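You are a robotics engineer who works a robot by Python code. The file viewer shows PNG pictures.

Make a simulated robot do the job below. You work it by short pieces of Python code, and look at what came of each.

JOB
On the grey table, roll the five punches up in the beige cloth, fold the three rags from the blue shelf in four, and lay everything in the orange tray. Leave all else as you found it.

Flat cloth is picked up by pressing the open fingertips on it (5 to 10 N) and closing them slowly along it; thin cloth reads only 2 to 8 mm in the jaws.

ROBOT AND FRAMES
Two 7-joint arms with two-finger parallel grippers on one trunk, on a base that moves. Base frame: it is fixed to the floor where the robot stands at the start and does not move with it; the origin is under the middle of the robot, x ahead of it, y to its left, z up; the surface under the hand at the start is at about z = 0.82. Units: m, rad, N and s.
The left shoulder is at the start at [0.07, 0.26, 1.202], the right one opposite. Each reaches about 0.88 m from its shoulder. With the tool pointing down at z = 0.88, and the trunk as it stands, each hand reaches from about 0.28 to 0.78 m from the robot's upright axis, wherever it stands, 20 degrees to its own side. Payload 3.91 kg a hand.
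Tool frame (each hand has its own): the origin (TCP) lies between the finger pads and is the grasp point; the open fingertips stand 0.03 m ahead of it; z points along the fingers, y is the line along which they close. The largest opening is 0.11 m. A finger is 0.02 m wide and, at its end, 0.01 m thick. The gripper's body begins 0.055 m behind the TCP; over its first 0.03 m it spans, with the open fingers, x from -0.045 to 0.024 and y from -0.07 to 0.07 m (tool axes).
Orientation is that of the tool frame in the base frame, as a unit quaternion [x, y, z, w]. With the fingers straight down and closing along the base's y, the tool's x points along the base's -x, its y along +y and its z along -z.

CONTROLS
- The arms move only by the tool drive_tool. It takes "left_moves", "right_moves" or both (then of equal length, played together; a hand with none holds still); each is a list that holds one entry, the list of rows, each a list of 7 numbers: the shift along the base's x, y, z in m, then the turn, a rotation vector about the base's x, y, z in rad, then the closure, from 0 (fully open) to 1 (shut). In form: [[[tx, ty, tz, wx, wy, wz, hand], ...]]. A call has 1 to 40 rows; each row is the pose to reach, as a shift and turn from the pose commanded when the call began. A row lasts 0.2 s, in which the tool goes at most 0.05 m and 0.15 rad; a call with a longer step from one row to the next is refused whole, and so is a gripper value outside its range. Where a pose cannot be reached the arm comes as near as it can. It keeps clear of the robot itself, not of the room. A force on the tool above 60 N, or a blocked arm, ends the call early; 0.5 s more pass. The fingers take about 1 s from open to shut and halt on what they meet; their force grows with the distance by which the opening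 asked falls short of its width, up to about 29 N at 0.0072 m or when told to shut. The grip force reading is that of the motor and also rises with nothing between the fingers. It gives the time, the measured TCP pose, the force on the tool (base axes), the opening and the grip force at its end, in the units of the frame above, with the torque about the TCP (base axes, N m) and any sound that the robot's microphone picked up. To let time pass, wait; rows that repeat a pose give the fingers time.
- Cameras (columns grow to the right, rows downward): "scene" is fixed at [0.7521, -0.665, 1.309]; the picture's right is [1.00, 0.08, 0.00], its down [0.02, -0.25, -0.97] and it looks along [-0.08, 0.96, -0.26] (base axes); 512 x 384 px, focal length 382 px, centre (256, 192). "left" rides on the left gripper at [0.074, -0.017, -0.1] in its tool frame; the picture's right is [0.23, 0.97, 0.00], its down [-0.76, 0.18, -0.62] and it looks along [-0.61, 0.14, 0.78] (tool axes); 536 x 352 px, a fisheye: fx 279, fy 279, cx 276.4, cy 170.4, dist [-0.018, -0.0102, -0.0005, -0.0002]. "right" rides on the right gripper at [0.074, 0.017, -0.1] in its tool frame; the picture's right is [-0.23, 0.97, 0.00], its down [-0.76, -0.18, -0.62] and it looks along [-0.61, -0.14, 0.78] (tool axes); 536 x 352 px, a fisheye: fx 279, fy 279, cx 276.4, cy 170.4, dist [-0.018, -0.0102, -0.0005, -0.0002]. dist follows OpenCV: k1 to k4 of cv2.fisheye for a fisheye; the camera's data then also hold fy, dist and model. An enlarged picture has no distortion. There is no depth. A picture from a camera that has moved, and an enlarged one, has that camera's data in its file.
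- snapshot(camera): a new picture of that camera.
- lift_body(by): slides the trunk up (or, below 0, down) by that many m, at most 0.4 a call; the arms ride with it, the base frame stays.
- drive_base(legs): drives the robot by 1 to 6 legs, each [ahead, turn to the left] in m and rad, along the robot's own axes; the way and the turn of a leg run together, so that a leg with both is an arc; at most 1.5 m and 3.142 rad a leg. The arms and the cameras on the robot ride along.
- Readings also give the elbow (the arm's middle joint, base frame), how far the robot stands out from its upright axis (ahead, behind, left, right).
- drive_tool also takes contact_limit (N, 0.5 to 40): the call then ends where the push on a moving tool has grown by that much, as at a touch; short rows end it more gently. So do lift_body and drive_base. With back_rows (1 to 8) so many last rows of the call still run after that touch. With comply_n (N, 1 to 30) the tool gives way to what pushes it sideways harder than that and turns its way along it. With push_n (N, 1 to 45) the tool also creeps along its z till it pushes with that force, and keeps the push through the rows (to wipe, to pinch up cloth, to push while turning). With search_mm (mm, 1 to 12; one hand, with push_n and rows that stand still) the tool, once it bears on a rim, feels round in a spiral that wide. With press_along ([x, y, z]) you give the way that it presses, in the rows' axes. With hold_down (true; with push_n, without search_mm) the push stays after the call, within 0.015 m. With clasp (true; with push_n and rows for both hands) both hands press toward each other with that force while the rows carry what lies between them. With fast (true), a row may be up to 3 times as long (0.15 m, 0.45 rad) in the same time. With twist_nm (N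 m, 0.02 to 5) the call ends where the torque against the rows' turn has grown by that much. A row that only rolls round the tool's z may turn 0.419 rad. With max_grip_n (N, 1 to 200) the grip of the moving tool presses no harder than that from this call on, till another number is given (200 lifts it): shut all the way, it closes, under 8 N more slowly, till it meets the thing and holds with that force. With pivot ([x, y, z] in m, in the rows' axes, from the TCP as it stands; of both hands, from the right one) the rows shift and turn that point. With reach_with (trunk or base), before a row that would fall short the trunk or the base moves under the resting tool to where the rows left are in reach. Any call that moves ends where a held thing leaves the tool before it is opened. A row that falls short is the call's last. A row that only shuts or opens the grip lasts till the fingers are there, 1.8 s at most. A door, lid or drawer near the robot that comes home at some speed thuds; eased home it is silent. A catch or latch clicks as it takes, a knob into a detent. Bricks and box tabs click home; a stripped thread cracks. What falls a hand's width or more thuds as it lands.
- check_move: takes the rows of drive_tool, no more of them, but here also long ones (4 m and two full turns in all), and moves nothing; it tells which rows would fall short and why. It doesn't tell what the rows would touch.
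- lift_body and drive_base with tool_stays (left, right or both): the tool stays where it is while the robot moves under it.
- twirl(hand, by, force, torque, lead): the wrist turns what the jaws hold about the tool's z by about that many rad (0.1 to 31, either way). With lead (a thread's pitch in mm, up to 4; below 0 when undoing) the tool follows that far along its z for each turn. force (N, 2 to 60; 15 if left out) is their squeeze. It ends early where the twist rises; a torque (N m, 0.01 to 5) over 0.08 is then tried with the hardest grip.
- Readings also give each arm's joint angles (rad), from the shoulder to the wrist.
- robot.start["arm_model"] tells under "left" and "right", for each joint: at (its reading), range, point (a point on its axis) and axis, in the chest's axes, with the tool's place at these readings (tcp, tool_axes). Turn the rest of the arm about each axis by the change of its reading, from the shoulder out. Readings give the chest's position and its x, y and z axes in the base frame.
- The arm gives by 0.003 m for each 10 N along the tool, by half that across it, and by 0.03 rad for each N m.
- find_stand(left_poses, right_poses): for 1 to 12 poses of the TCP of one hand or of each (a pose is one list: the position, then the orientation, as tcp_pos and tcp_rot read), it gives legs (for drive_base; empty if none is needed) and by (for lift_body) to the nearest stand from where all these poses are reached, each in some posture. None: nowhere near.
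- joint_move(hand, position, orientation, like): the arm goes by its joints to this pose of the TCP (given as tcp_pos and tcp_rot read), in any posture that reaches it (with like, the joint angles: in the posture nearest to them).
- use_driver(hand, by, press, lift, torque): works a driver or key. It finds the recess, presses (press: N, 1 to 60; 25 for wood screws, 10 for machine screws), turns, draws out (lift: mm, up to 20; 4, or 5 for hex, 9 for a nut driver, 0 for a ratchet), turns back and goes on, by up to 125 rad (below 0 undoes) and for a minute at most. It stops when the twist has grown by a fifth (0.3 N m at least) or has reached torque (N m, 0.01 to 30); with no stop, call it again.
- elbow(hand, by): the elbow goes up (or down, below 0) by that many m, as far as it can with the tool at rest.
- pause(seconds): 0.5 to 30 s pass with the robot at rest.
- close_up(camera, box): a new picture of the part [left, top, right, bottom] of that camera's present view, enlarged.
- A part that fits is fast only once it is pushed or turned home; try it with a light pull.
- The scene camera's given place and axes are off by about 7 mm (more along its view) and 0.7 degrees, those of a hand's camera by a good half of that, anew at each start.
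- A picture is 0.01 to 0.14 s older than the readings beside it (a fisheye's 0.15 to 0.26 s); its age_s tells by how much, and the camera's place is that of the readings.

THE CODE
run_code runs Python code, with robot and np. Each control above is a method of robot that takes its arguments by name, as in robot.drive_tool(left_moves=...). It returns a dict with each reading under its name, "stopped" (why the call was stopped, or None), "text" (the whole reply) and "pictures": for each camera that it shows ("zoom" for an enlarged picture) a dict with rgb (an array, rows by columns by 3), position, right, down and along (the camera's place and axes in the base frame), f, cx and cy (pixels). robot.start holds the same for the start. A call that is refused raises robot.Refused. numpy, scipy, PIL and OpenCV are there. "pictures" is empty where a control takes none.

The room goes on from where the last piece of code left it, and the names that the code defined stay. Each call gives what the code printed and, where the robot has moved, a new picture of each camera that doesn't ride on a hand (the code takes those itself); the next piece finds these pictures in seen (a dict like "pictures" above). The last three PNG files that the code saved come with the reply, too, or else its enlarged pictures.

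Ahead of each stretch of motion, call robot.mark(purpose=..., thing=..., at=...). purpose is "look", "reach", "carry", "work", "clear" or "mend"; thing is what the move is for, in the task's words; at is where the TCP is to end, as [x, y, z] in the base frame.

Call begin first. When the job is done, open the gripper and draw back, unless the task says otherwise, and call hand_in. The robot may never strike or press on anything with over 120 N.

Request:
begin()

```text
The code runs in /workdir/runs/start0.
t: 0.0
left_tcp_pos: [0.3977, 0.2264, 1.3702]
left_tcp_rot: [0.0, 1.0, 0.0, 0.0]
left_ft_force: [0.0, 0.0, 0.0]
left_moment: [0.0, 0.0, 0.0]
left_gripper_width: 0.11
left_grip_force: 0.2
left_joint angles: [2.944, 0.241, -2.382, 1.627, -1.459, 1.26, 2.424]
left_elbow: [0.165, 0.329, 1.563]
right_tcp_pos: [0.4528, -0.063, 1.3438]
right_tcp_rot: [0.0, 1.0, 0.0, 0.001]
right_ft_force: [0.0, 0.0, 0.0]
right_moment: [0.0, 0.0, 0.0]
right_gripper_width: 0.11
right_grip_force: 0.1
right_joint angles: [2.744, -0.068, -2.229, 1.335, -1.328, 1.29, 2.707]
right_elbow: [0.233, -0.21, 1.541]
trunk travel left (down, up): [-0.712, 0.228]
robot x, y, heading: [-0.0021, 0.0009, 0.001]
stands out: [0.5, 0.28, 0.41, 0.32]
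chest position: [0.0002, 0.0001, 1.2014]
chest axes: [[1.0, 0.0, -0.0001], [0.0, 1.0, -0.0001], [0.0001, 0.0001, 1.0]]
at 0 s; pictures: scene
```

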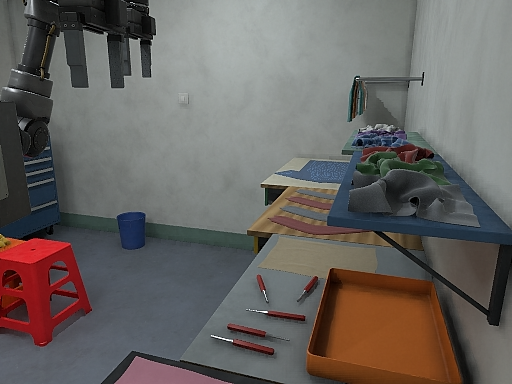

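```python
import numpy as np, cv2
from PIL import Image
print(robot.start.keys())
print(robot.start['arm_model'])
def save(p,name,scale=1):
    im=Image.fromarray(p['rgb'])
    if scale!=1: im=im.resize((int(im.width*scale),int(im.height*scale)),Image.LANCZOS)
    im.save(name)
r=robot.snapshot(camera='left'); pl=r['pictures']['left']; save(pl,'l.png',2)
r=robot.snapshot(camera='right'); pr=r['pictures']['right']; save(pr,'r.png',2)
r=robot.snapshot(camera='scene'); ps=r['pictures']['scene']; save(ps,'s.png',2.5)
for p in (pl,pr,ps): print({k:v for k,v in p.items() if k!='rgb'})
```

```text
dict_keys(['stopped', 'text', 't', 'left_tcp_pos', 'left_tcp_rot', 'left_ft_force', 'left_moment', 'left_gripper_width', 'left_grip_force', 'left_joint angles', 'left_elbow', 'right_tcp_pos', 'right_tcp_rot', 'right_ft_force', 'right_moment', 'right_gripper_width', 'right_grip_force', 'right_joint angles', 'right_elbow', 'trunk travel left (down, up)', 'robot x, y, heading', 'stands out', 'chest position', 'chest axes', 'pictures', 'arm_model'])
{'left': {'at': [2.94507, 0.24016, -2.38307, 1.62612, -1.45979, 1.26048, 2.42461], 'range': [[-1.15192, 2.96706], [-0.40143, 2.56563], [-2.56563, 2.56563], [0.03491, 2.51327], [-1.46608, 1.46608], [-2.00713, 2.00713], [-3.00197, 3.00197]], 'point': [[0.0698, 0.1877, 0.0001], [0.0698, 0.2601, 0.0001], [0.0913, 0.287, 0.1082], [0.1646, 0.3293, 0.3612], [0.3417, 0.1777, 0.3828], [0.3974, 0.2261, 0.3591], [0.3974, 0.2261, 0.3041]], 'axis': [[0.0, -1.0, -0.0001], [-0.9808, 0.0, 0.1952], [-0.1896, -0.2377, -0.9526], [0.6409, 0.705, -0.3035], [-0.2304, -0.2005, -0.9522], [-0.6568, 0.7541, 0.0001], [0.0001, -0.0001, 1.0]], 'slides': [False, False, False, False, False, False, False], 'tcp': [0.3974, 0.2262, 0.1691], 'tool_axes': [[-1.0, 0.0005, 0.0001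], [0.0005, 1.0, 0.0001], [-0.0001, 0.0001, -1.0]]}, 'right': {'at': [2.74331, -0.06824, -2.22931, 1.3357, -1.32837, 1.28893, 2.70718], 'range': [[-1.15192, 2.96706], [-0.40143, 2.56563], [-2.56563, 2.56563], [0.03491, 2.51327], [-1.46608, 1.46608], [-2.00713, 2.00713], [-3.00197, 3.00197]], 'point': [[0.0698, -0.1879, 0.0001], [0.0698, -0.2602, 0.0001], [0.1137, -0.2525, 0.1045], [0.233, -0.21, 0.3392], [0.3843, -0.0319, 0.3539], [0.4519, -0.0633, 0.3325], [0.452, -0.0632, 0.2775]], 'axis': [[0.0, -1.0, -0.0001], [0.9218, 0.0, -0.3877], [0.3868, 0.0681, 0.9196], [-0.7452, 0.6106, 0.2682], [0.2496, -0.1175, 0.9612], [0.4215, 0.9068, 0.0014], [0.0027, 0.0003, -1.0]], 'slides': [False, False, False, False, False, False, False], 'tcp': [0.4524, -0.0632, 0.1425], 'tool_axes': [[-1.0, 0.0007, -0.0027], [0.0007, 1.0, 0.0003], [0.0027, 0.0003, -1.0]]}}
{'position': array([0.3229, 0.209 , 1.4688]), 'right': array([-2.266e-01,  9.740e-01, -4.000e-04]), 'down': array([0.7608, 0.1773, 0.6242]), 'along': array([ 0.6081,  0.1411, -0.7813]), 'f': 279.0, 'cx': 276.4, 'cy': 170.4, 'fy': 279.0, 'dist': array([-0.018 , -0.0102, -0.0005, -0.0002]), 'model': 'fisheye', 'age_s': 0.229}
{'position': array([ 0.3791, -0.0458,  1.444 ]), 'right': array([0.228 , 0.9737, 0.0011]), 'down': array([ 0.759 , -0.1785,  0.6262]), 'along': array([ 0.6099, -0.1419, -0.7797]), 'f': 279.0, 'cx': 276.4, 'cy': 170.4, 'fy': 279.0, 'dist': array([-0.018 , -0.0102, -0.0005, -0.0002]), 'model': 'fisheye', 'age_s': 0.201}
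{'position': array([ 0.7521, -0.665 ,  1.309 ]), 'right': array([0.9965, 0.084 , 0.    ]), 'down': array([ 0.0214, -0.2545, -0.9668]), 'along': array([-0.0812,  0.9634, -0.2554]), 'f': 382.0, 'cx': 256.0, 'cy': 192.0, 'age_s': 0.034}
at 0 s; pictures: l.png, r.png, s.png
```

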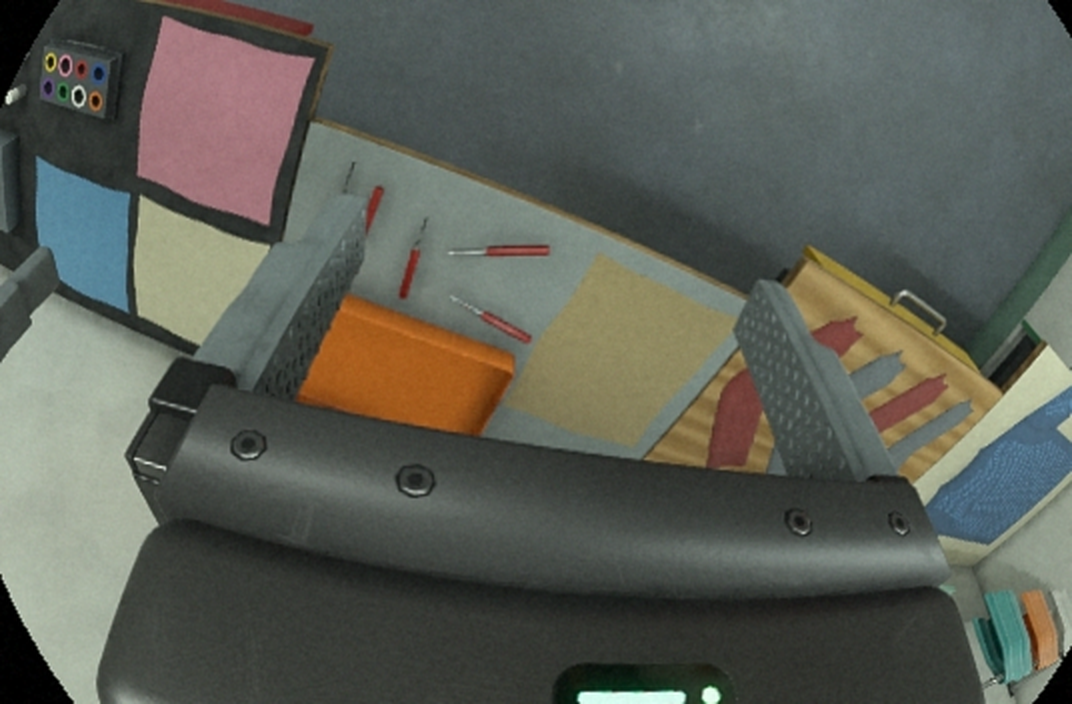

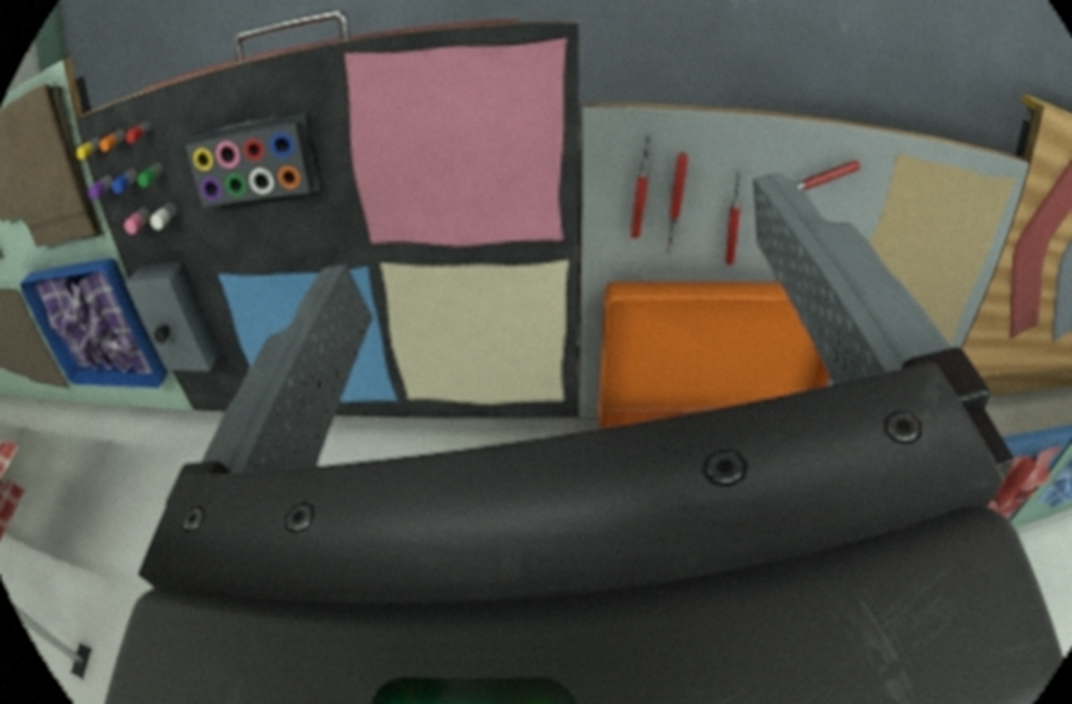

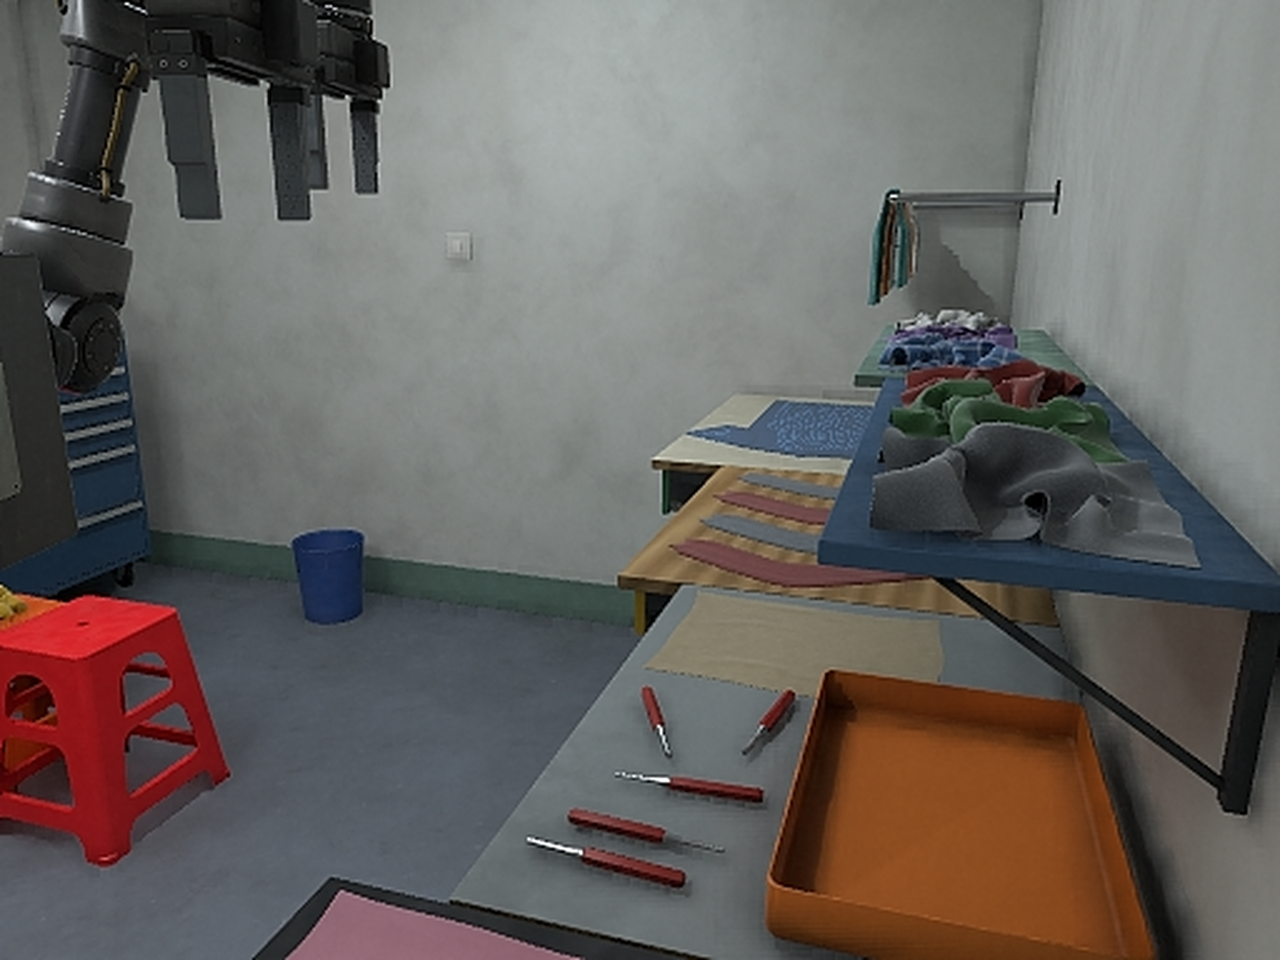

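```python
def zoom(cam,box,name):
    r=robot.close_up(camera=cam,box=box); p=r['pictures']['zoom']; save(p,name); 
    print(name,p['rgb'].shape,{k:(np.round(v,4) if isinstance(v,np.ndarray) else v) for k,v in p.items() if k!='rgb'})
    return p
z1=zoom('scene',[320,110,512,254],'z1.png')
z2=zoom('scene',[170,220,390,384],'z2.png')
z3=zoom('left',[130,40,400,240],'z3.png')
```

```text
z1.png (384, 512, 3) {'position': array([ 0.7521, -0.665 ,  1.309 ]), 'right': array([0.9965, 0.084 , 0.    ]), 'down': array([ 0.0214, -0.2545, -0.9668]), 'along': array([-0.0812,  0.9634, -0.2554]), 'f': 1018.6, 'cx': -170.7, 'cy': 218.7, 'age_s': 0.034}
z2.png (384, 512, 3) {'position': array([ 0.7521, -0.665 ,  1.309 ]), 'right': array([0.9965, 0.084 , 0.    ]), 'down': array([ 0.0214, -0.2545, -0.9668]), 'along': array([-0.0812,  0.9634, -0.2554]), 'f': 888.9, 'cx': 200.1, 'cy': -62.8, 'age_s': 0.034}
z3.png (536, 536, 3) {'position': array([0.3229, 0.209 , 1.4688]), 'right': array([-2.266e-01,  9.740e-01, -4.000e-04]), 'down': array([0.7608, 0.1773, 0.6242]), 'along': array([ 0.6081,  0.1411, -0.7813]), 'f': 459.5, 'cx': 295.4, 'cy': 334.0, 'age_s': 0.229}
at 0 s; pictures: z1.png, z2.png, z3.png
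```

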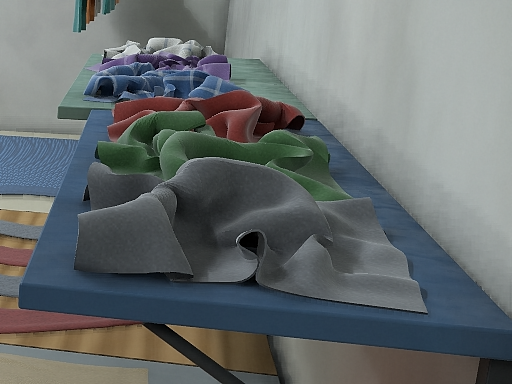

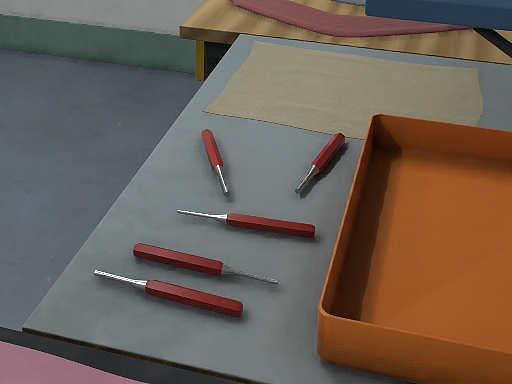

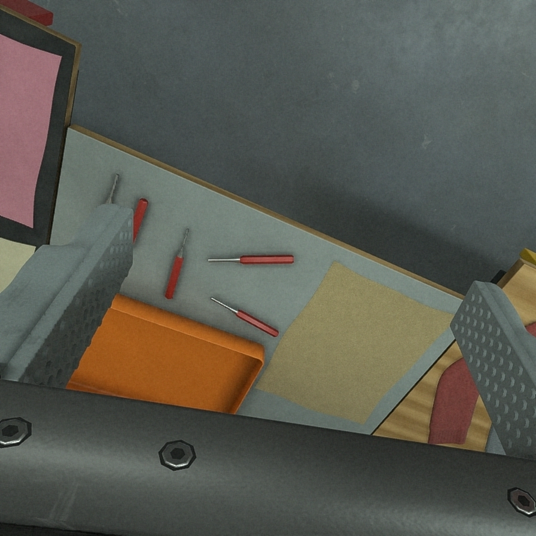

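```python
def ray(p,u,v):
    if p.get('model')=='fisheye':
        x=(u-p['cx'])/p['f']; y=(v-p['cy'])/p['fy']; td=np.hypot(x,y); k=p['dist']; t=td
        for _ in range(20):
            t=t-(t*(1+k[0]*t**2+k[1]*t**4+k[2]*t**6+k[3]*t**8)-td)/(1+3*k[0]*t**2+5*k[1]*t**4+7*k[2]*t**6+9*k[3]*t**8)
        s=np.sin(t)/max(td,1e-9); d=np.array([x*s,y*s,np.cos(t)])
    else:
        d=np.array([(u-p['cx'])/p['f'],(v-p['cy'])/p['f'],1.0])
    w=d[0]*p['right']+d[1]*p['down']+d[2]*p['along']
    return w/np.linalg.norm(w)
def onz(p,u,v,z):
    d=ray(p,u,v); return p['position']+d*(z-p['position'][2])/d[2]
def proj(p,P):
    P=np.asarray(P,float); q=P-p['position']; x=q@p['right']; y=q@p['down']; z=q@p['along']
    if p.get('model')=='fisheye':
        r=np.hypot(x,y); t=np.arctan2(r,z); k=p['dist']; td=t*(1+k[0]*t**2+k[1]*t**4+k[2]*t**6+k[3]*t**8)
        s=td/np.maximum(r,1e-9); return np.stack([p['cx']+p['f']*x*s,p['cy']+p['fy']*y*s],-1)
    z=np.where(z>1e-3,z,1e-3)
    return np.stack([p['cx']+p['f']*x/z,p['cy']+p['f']*y/z],-1)
def tri(*obs):
    A=np.zeros((3,3)); b=np.zeros(3)
    for p,u,v in obs:
        d=ray(p,u,v); M=np.eye(3)-np.outer(d,d); A+=M; b+=M@p['position']
    X=np.linalg.solve(A,b)
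    return X,[float(np.linalg.norm(np.cross(X-p['position'],ray(p,u,v)))) for p,u,v in obs]
def topmap(p,z,xr,yr,res=0.001,grid=0.05,name=None,marks=None):
    # picture: up = +x, left = +y
    xs=np.arange(xr[1],xr[0],-res); ys=np.arange(yr[1],yr[0],-res)
    X,Y=np.meshgrid(xs,ys,indexing='ij'); P=np.stack([X,Y,np.full_like(X,z)],-1)
    uv=proj(p,P).astype(np.float32)
    im=cv2.remap(p['rgb'],uv[...,0],uv[...,1],cv2.INTER_CUBIC)
    im=np.ascontiguousarray(im)
    if grid:
        ov=im.copy()
        for x in np.arange(np.ceil(xr[0]/grid)*grid,xr[1],grid):
            r=int(round((xr[1]-x)/res)); cv2.line(ov,(0,r),(im.shape[1],r),(255,255,255),1)
        for y in np.arange(np.ceil(yr[0]/grid)*grid,yr[1],grid):
            c=int(round((yr[1]-y)/res)); cv2.line(ov,(c,0),(c,im.shape[0]),(255,255,255),1)
        im=cv2.addWeighted(ov,0.25,im,0.75,0)
        for x in np.arange(np.ceil(xr[0]/grid)*grid,xr[1],grid):
            r=int(round((xr[1]-x)/res)); cv2.putText(im,'%.2f'%x,(2,r-2),0,0.4,(255,255,0),1)
        for y in np.arange(np.ceil(yr[0]/grid)*grid,yr[1],grid):
            c=int(round((yr[1]-y)/res)); cv2.putText(im,'%.2f'%y,(c+2,12),0,0.4,(0,255,255),1)
    if marks is not None:
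        for m in marks:
            cv2.drawMarker(im,(int(round((yr[1]-m[1])/res)),int(round((xr[1]-m[0])/res))),(255,0,255),cv2.MARKER_CROSS,10,1)
    if name: Image.fromarray(im).save(name)
    return im
# triangulate a few
print('near right corner of table',tri((z2,23,328),(z3,70,126),(pr,583/2,107/2)))
print('cloth near right',tri((z2,203,110),(z3,335,261),(pr,897/2,155/2)))
print('cloth near left',tri((z2,254,42),(pr,1014/2,179/2)))
print('cloth far left',tri((z2,478,69),(z3,365,423)))
print('punch1 end',tri((z2,207,131),(z3,293,259),(pr,859/2,165/2)))
print('punch1 tip',tri((z2,227,195),(z3,208,260)))
print('punch2 tip',tri((z2,298,192),(z3,211,298)))
print('punch3 end',tri((z2,314,232),(z3,170,297),(pr,730/2,263/2)))
print('tray corner',tri((z2,375,116),(z3,263,347)))
for p,n in ((pl,'ml.png'),(pr,'mr.png'),(ps,'ms.png')):
    topmap(p,0.82,(0.4,1.2),(-0.2,0.9),0.001,name=n)
```

```text
near right corner of table (array([ 0.55258571, -0.04953382,  0.8076741 ]), [0.00037588314247081686, 0.003133539080562923, 0.003299516534349522])
cloth near right (array([0.66889795, 0.35725848, 0.81426813]), [0.00116395861613983, 0.002509966290172688, 0.0032576421674734243])
cloth near left (array([0.72739367, 0.61915893, 0.80385827]), [0.0003841322741091415, 0.00038413227410911814])
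cloth far left (array([1.04576321, 0.53271779, 0.80708555]), [0.00024559739722107945, 0.0002455973972209159])
punch1 end (array([0.67753043, 0.29114755, 0.81918489]), [0.0022949012561949422, 0.0039740930196681705, 0.005443189399591741])
punch1 tip (array([0.71199265, 0.15491366, 0.81744536]), [0.0013105776772797883, 0.0013105776772797614])
punch2 tip (array([0.78510771, 0.1680994 , 0.81670931]), [0.0011457416048479062, 0.0011457416048478771])
punch3 end (array([0.7982195 , 0.10176597, 0.81412562]), [0.0012878886332907396, 0.003692708424004988, 0.003669891968726936])
tray corner (array([0.864781  , 0.2754586 , 0.84498198]), [0.011321105958762144, 0.011321105958761847])
at 0 s; pictures: ml.png, mr.png, ms.png
```

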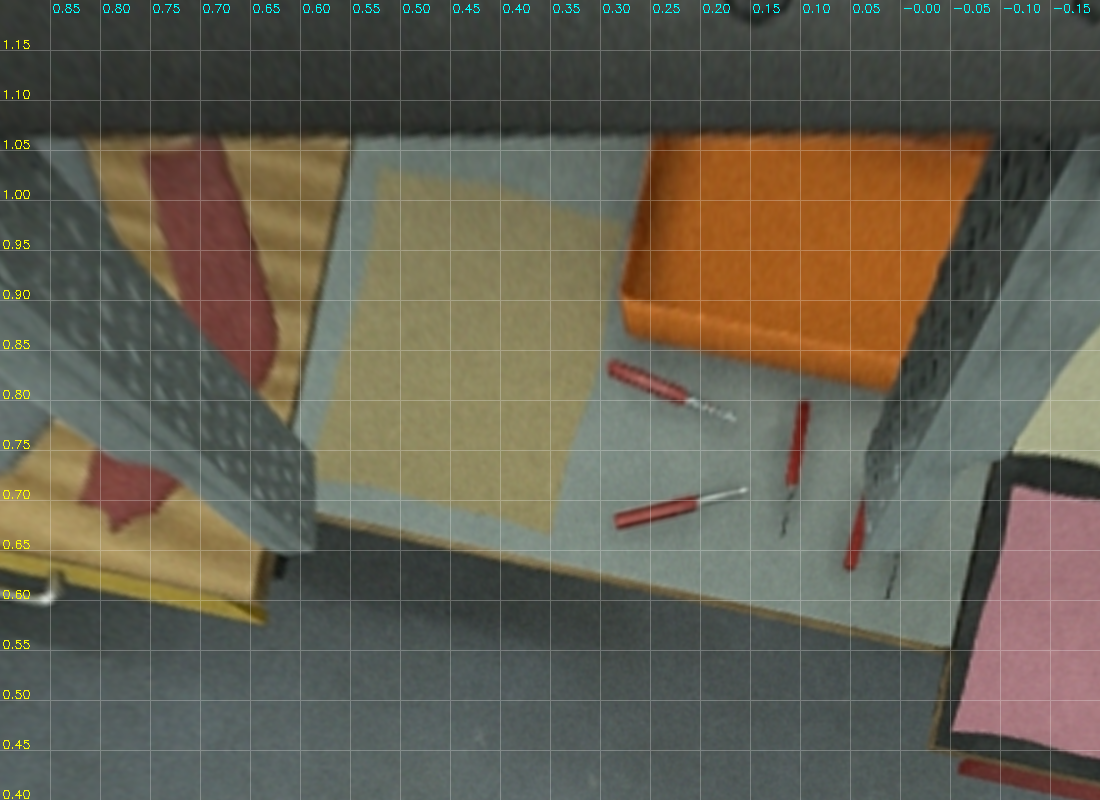

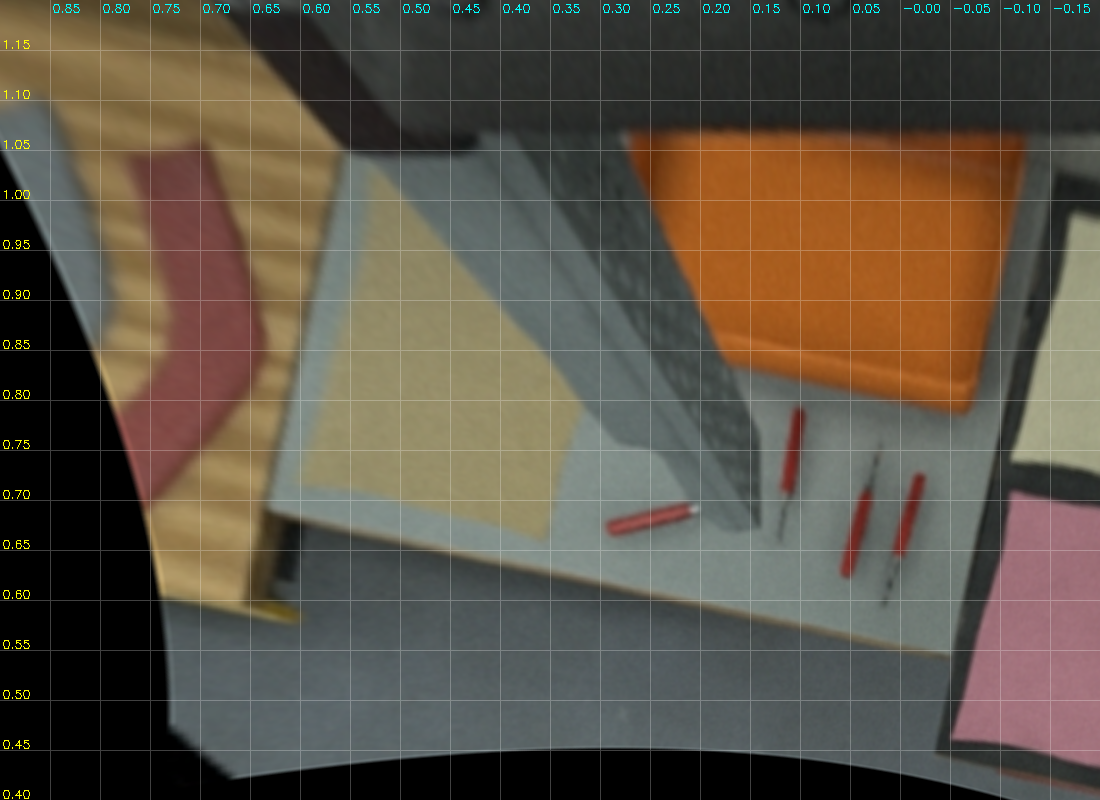

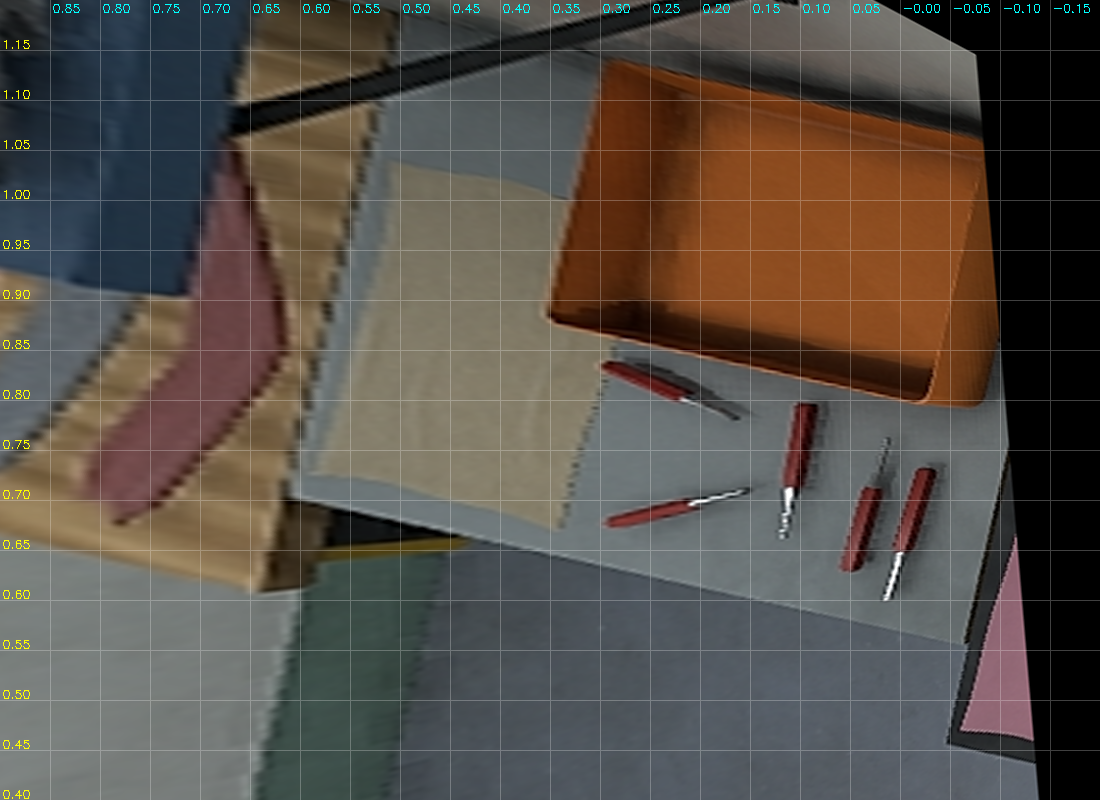

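```python
z4=zoom('right',[440,170,536,280],'z4.png')
z5=zoom('scene',[370,220,512,384],'z5.png')
z6=zoom('left',[440,230,536,352],'z6.png')
for uv in [(583/2,107/2),(1026/2,160/2)]: print(onz(pr,*uv,0.81))
for uv in [(70,126),(463,298)]: print(onz(z3,*uv,0.81))
for uv in [(23,328),(238,35)]: print(onz(z2,*uv,0.81))
```

```text
z4.png (536, 536, 3) {'position': array([ 0.3791, -0.0458,  1.444 ]), 'right': array([0.228 , 0.9737, 0.0011]), 'down': array([ 0.759 , -0.1785,  0.6262]), 'along': array([ 0.6099, -0.1419, -0.7797]), 'f': 586.5, 'cx': -393.6, 'cy': 72.4, 'age_s': 0.201}
z5.png (384, 512, 3) {'position': array([ 0.7521, -0.665 ,  1.309 ]), 'right': array([0.9965, 0.084 , 0.    ]), 'down': array([ 0.0214, -0.2545, -0.9668]), 'along': array([-0.0812,  0.9634, -0.2554]), 'f': 894.3, 'cx': -87.4, 'cy': -65.6, 'age_s': 0.034}
z6.png (536, 536, 3) {'position': array([0.3229, 0.209 , 1.4688]), 'right': array([-2.266e-01,  9.740e-01, -4.000e-04]), 'down': array([0.7608, 0.1773, 0.6242]), 'along': array([ 0.6081,  0.1411, -0.7813]), 'f': 282.8, 'cx': -70.7, 'cy': -70.7, 'age_s': 0.229}
[ 0.54856394 -0.04920501  0.81      ]
[0.69218473 0.63800569 0.81      ]
[ 0.55508189 -0.04923914  0.81      ]
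[0.69250046 0.59179226 0.81      ]
[ 0.5538567  -0.05282625  0.81      ]
[0.70195079 0.6301604  0.81      ]
at 0 s; pictures: z4.png, z5.png, z6.png
```

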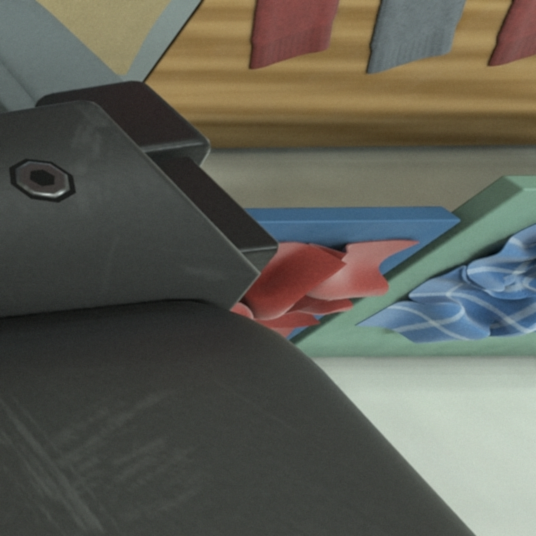

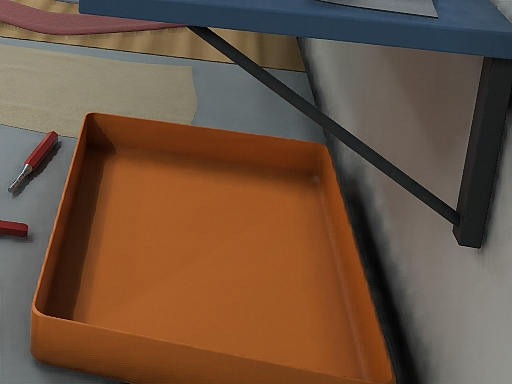

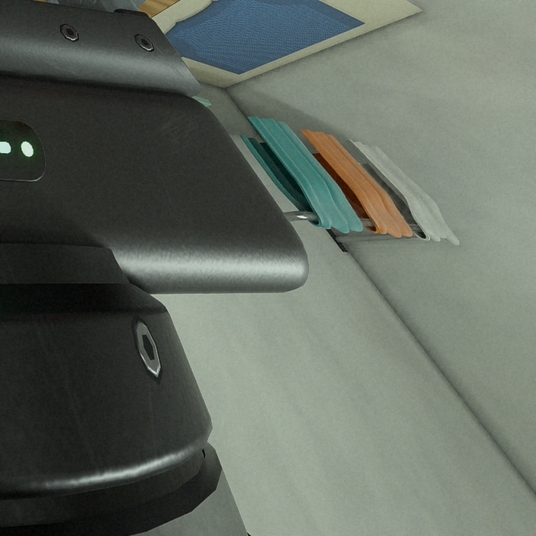

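```python
X,e=tri((z4,461,220),(z1,91,110)); print('shelf far-left front top',X,e)
th=np.radians(-11.9)
U=np.array([np.cos(th),np.sin(th),0]); V=np.array([-np.sin(th),np.cos(th),0]); O=np.array([0.552,-0.05,0])
def T(u,v,z): return O+u*U+v*V+np.array([0,0,z])
def iT(P): P=np.asarray(P); return np.array([(P-O)@U,(P-O)@V,P[2]])
print(iT(X))
for z in (X[2],X[2]+0.02,X[2]-0.02):
    print(z,'shelf near front',iT(onz(z1,21,285,z)),'far front',iT(onz(z1,91,110,z)),'back',iT(onz(z1,512,325,z)),iT(onz(z1,310,111,z)))
print('table back-left',iT(onz(z5,305,71,0.81)))
print('wall base', iT(onz(z4,400,147,0.82)), iT(onz(pr,590/2,417/2,0.82)))
print('tray top',[iT(onz(z5,u,v,0.865)) for u,v in [(87,113),(327,143),(32,312),(394,380)]])
print('tray bottom',iT(onz(z5,32,358,0.81)))
def topT(p,z,ur,vr,res=0.001,grid=0.05,name=None,marks=None):
    us=np.arange(ur[1],ur[0],-res); vs=np.arange(vr[1],vr[0],-res)
    A,B=np.meshgrid(us,vs,indexing='ij'); P=O+A[...,None]*U+B[...,None]*V+np.array([0,0,z])
    uv=proj(p,P).astype(np.float32)
    im=np.ascontiguousarray(cv2.remap(p['rgb'],uv[...,0],uv[...,1],cv2.INTER_CUBIC))
    if grid:
        ov=im.copy()
        gu=np.arange(np.ceil(ur[0]/grid)*grid,ur[1],grid); gv=np.arange(np.ceil(vr[0]/grid)*grid,vr[1],grid)
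        for x in gu:
            r=int(round((ur[1]-x)/res)); cv2.line(ov,(0,r),(im.shape[1],r),(255,255,255),1)
        for y in gv:
            c=int(round((vr[1]-y)/res)); cv2.line(ov,(c,0),(c,im.shape[0]),(255,255,255),1)
        im=cv2.addWeighted(ov,0.22,im,0.78,0)
        for x in gu:
            r=int(round((ur[1]-x)/res)); cv2.putText(im,'%.2f'%x,(2,r-2),0,0.4,(255,255,0),1)
        for y in gv:
            c=int(round((vr[1]-y)/res)); cv2.putText(im,'%.2f'%y,(c+2,12),0,0.4,(0,255,255),1)
    if marks is not None:
        for m in marks:
            cv2.drawMarker(im,(int(round((vr[1]-m[1])/res)),int(round((ur[1]-m[0])/res))),(255,0,255),cv2.MARKER_CROSS,10,1)
    if name: Image.fromarray(im).save(name)
    return im
topT(z1,X[2]+0.01,(0.2,0.6),(-0.1,0.9),name='a.png')
topT(pl,0.812,(-0.1,0.6),(-0.1,0.8),name='b.png')
topT(ps,0.812,(-0.1,0.6),(-0.1,0.8),name='c.png')
```

```text
shelf far-left front top [0.96719841 0.59404891 1.12066996] [0.001132755242468823, 0.0011327552424689612]
[0.2734698  0.71582329 1.12066996]
1.120669959634723 shelf near front [0.26754544 0.00990281 1.12066996] far front [0.2732807  0.70876219 1.12066996] back [0.51896949 0.01734057 1.12066996] [0.52685222 0.77664717 1.12066996]
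1.140669959634723 shelf near front [ 0.27339366 -0.05067429  1.14066996] far front [0.27851986 0.57396864 1.14066996] back [ 0.49811734 -0.04402639  1.14066996] [0.50516295 0.63464447 1.14066996]
1.100669959634723 shelf near front [0.26169722 0.07047991 1.10066996] far front [0.26804154 0.84355574 1.10066996] back [0.53982163 0.07870753 1.10066996] [0.54854148 0.91864987 1.10066996]
table back-left [0.51245866 0.69580433 0.81      ]
wall base [0.50472228 1.1631348  0.82      ] [0.49126128 0.01490364 0.82      ]
tray top [array([0.24670749, 0.36335874, 0.865     ]), array([0.4914041 , 0.36475465, 0.865     ]), array([0.2428363 , 0.01559467, 0.865     ]), array([0.48767602, 0.01707677, 0.865     ])]
tray bottom [0.24184607 0.03302077 0.81      ]
at 0 s; pictures: a.png, b.png, c.png
```

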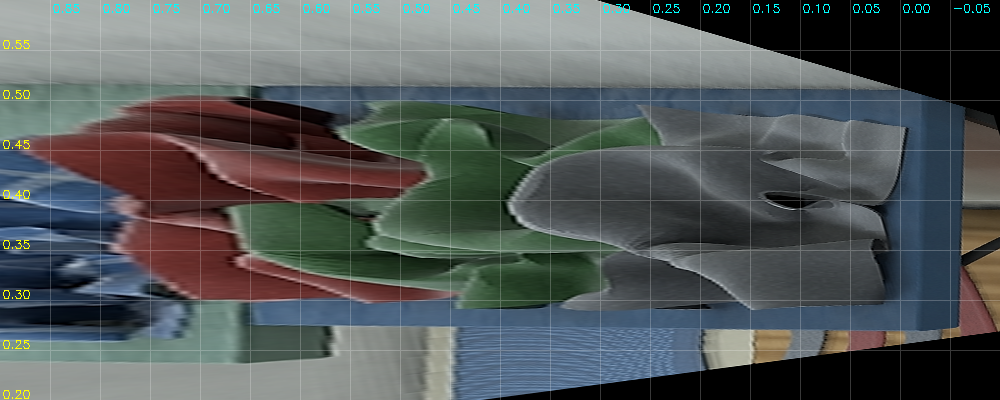

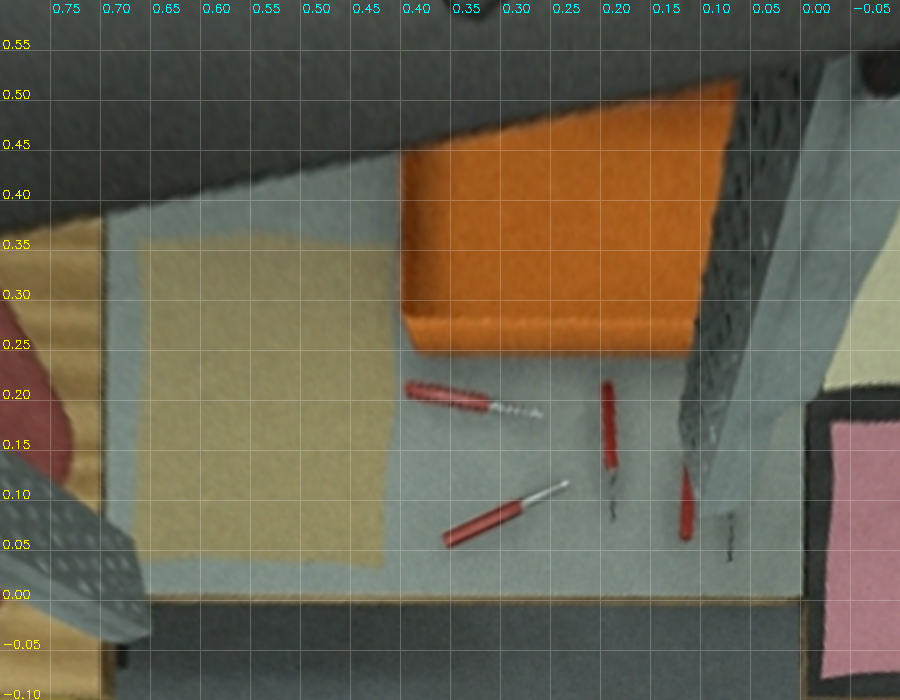

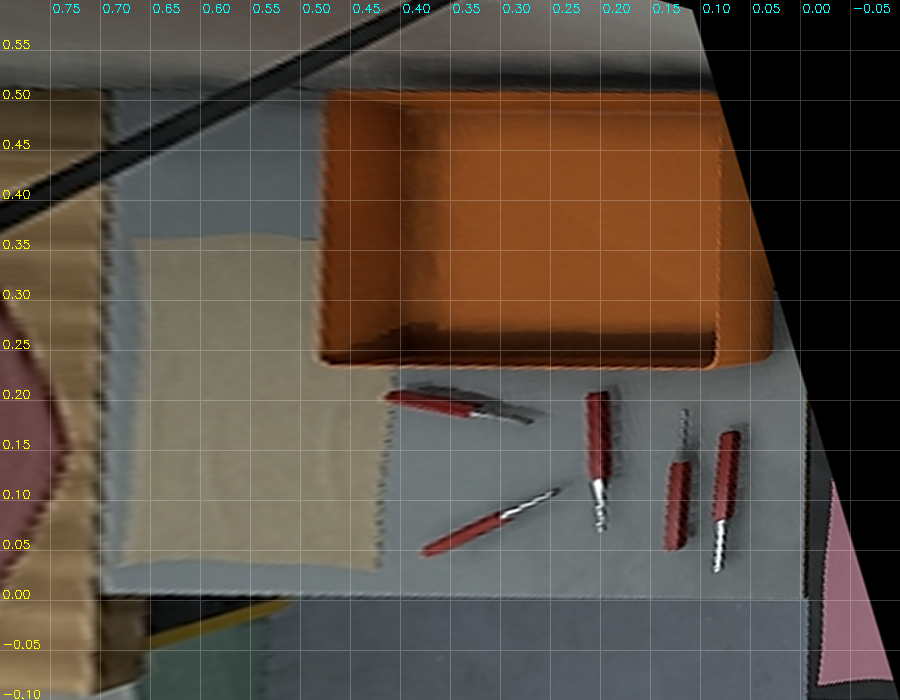

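```python
from scipy.spatial.transform import Rotation as R, Slerp
from scipy.optimize import least_squares
AM=robot.start['arm_model']
def fk(side,q,chest=None,axes=None):
    m=AM[side]; M=np.eye(3); t=np.zeros(3); pts=[]
    for i in range(7):
        p=np.array(m['point'][i]); a=np.array(m['axis'][i]); a=a/np.linalg.norm(a)
        pts.append(M@p+t)
        Ri=R.from_rotvec(a*(q[i]-m['at'][i])).as_matrix()
        t=M@(p-Ri@p)+t; M=M@Ri
    tcp=M@np.array(m['tcp'])+t; Rt=M@np.array(m['tool_axes']).T
    pts=np.array(pts)
    if chest is not None:
        C=np.array(axes).T; return C@tcp+chest, C@Rt, pts@C.T+chest
    return tcp,Rt,pts
s=robot.start
for side in ('left','right'):
    p,Rt,pts=fk(side,s[side+'_joint angles'],np.array(s['chest position']),s['chest axes']); print(p,s[side+'_tcp_pos']); print(np.round(fk(side,np.zeros(7))[2],3), np.round(fk(side,np.zeros(7))[0],3), np.round(fk(side,np.zeros(7))[1],2))
for uv in [(40,345),(90,311),(132,248),(55,232),(0,330)]:
    P=onz(ps,*uv,0); print(np.round(P,2),np.round(iT(P),2))
print(T(-0.40,0.42,0))
print(s['text'])
topT(pr,0.0,(-0.9,0.3),(-0.6,1.4),res=0.002,grid=0.1,name='a.png'); topT(pl,0.0,(-0.9,0.3),(-0.6,1.4),res=0.002,grid=0.1,name='b.png')
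z7=zoom('scene',[0,150,300,384],'z7.png')
```

```text
[0.39771784 0.22623533 1.37000281] [0.3977, 0.2264, 1.3702]
[[ 0.07   0.188  0.   ]
 [ 0.07   0.26   0.   ]
 [ 0.07   0.26  -0.113]
 [ 0.101  0.26  -0.378]
 [ 0.07   0.26  -0.61 ]
 [ 0.07   0.26  -0.688]
 [ 0.07   0.26  -0.743]] [ 0.07   0.26  -0.878] [[-1. -0. -0.]
 [-0.  1. -0.]
 [ 0. -0. -1.]]
[ 0.45242848 -0.06287014  1.34435432] [0.4528, -0.063, 1.3438]
[[ 0.07  -0.188  0.   ]
 [ 0.07  -0.26   0.   ]
 [ 0.07  -0.26  -0.113]
 [ 0.101 -0.26  -0.378]
 [ 0.07  -0.26  -0.61 ]
 [ 0.07  -0.26  -0.688]
 [ 0.07  -0.26  -0.743]] [ 0.07  -0.26  -0.878] [[-1. -0.  0.]
 [-0.  1.  0.]
 [-0.  0. -1.]]
[-0.54  0.99  0.  ] [-1.29  0.79  0.  ]
[-0.44  1.33  0.  ] [-1.26  1.14  0.  ]
[-0.57  2.3   0.  ] [-1.58  2.07  0.  ]
[-1.46  2.61  0.  ] [-2.52  2.19  0.  ]
[-0.85  1.1   0.  ] [-1.61  0.84  0.  ]
[0.24720216 0.44345545 0.        ]
t: 0.0
left_tcp_pos: [0.3977, 0.2264, 1.3702]
left_tcp_rot: [0.0, 1.0, 0.0, 0.0]
left_ft_force: [0.0, 0.0, 0.0]
left_moment: [0.0, 0.0, 0.0]
left_gripper_width: 0.11
left_grip_force: 0.2
left_joint angles: [2.944, 0.241, -2.382, 1.627, -1.459, 1.26, 2.424]
left_elbow: [0.165, 0.329, 1.563]
right_tcp_pos: [0.4528, -0.063, 1.3438]
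right_tcp_rot: [0.0, 1.0, 0.0, 0.001]
right_ft_force: [0.0, 0.0, 0.0]
right_moment: [0.0, 0.0, 0.0]
right_gripper_width: 0.11
right_grip_force: 0.1
right_joint angles: [2.744, -0.068, -2.229, 1.335, -1.328, 1.29, 2.707]
right_elbow: [0.233, -0.21, 1.541]
trunk travel left (down, up): [-0.712, 0.228]
robot x, y, heading: [-0.0021, 0.0009, 0.001]
stands out: [0.5, 0.28, 0.41, 0.32]
chest position: [0.0002, 0.0001, 1.2014]
chest axes: [[1.0, 0.0, -0.0001], [0.0, 1.0, -0.0001], [0.0001, 0.0001, 1.0]]
z7.png (384, 512, 3) {'position': array([ 0.7521, -0.665 ,  1.309 ]), 'right': array([0.9965, 0.084 , 0.    ]), 'down': array([ 0.0214, -0.2545, -0.9668]), 'along': array([-0.0812,  0.9634, -0.2554]), 'f': 626.8, 'cx': 420.1, 'cy': 68.9, 'age_s': 0.034}
at 0 s; pictures: a.png, b.png, z7.png
```

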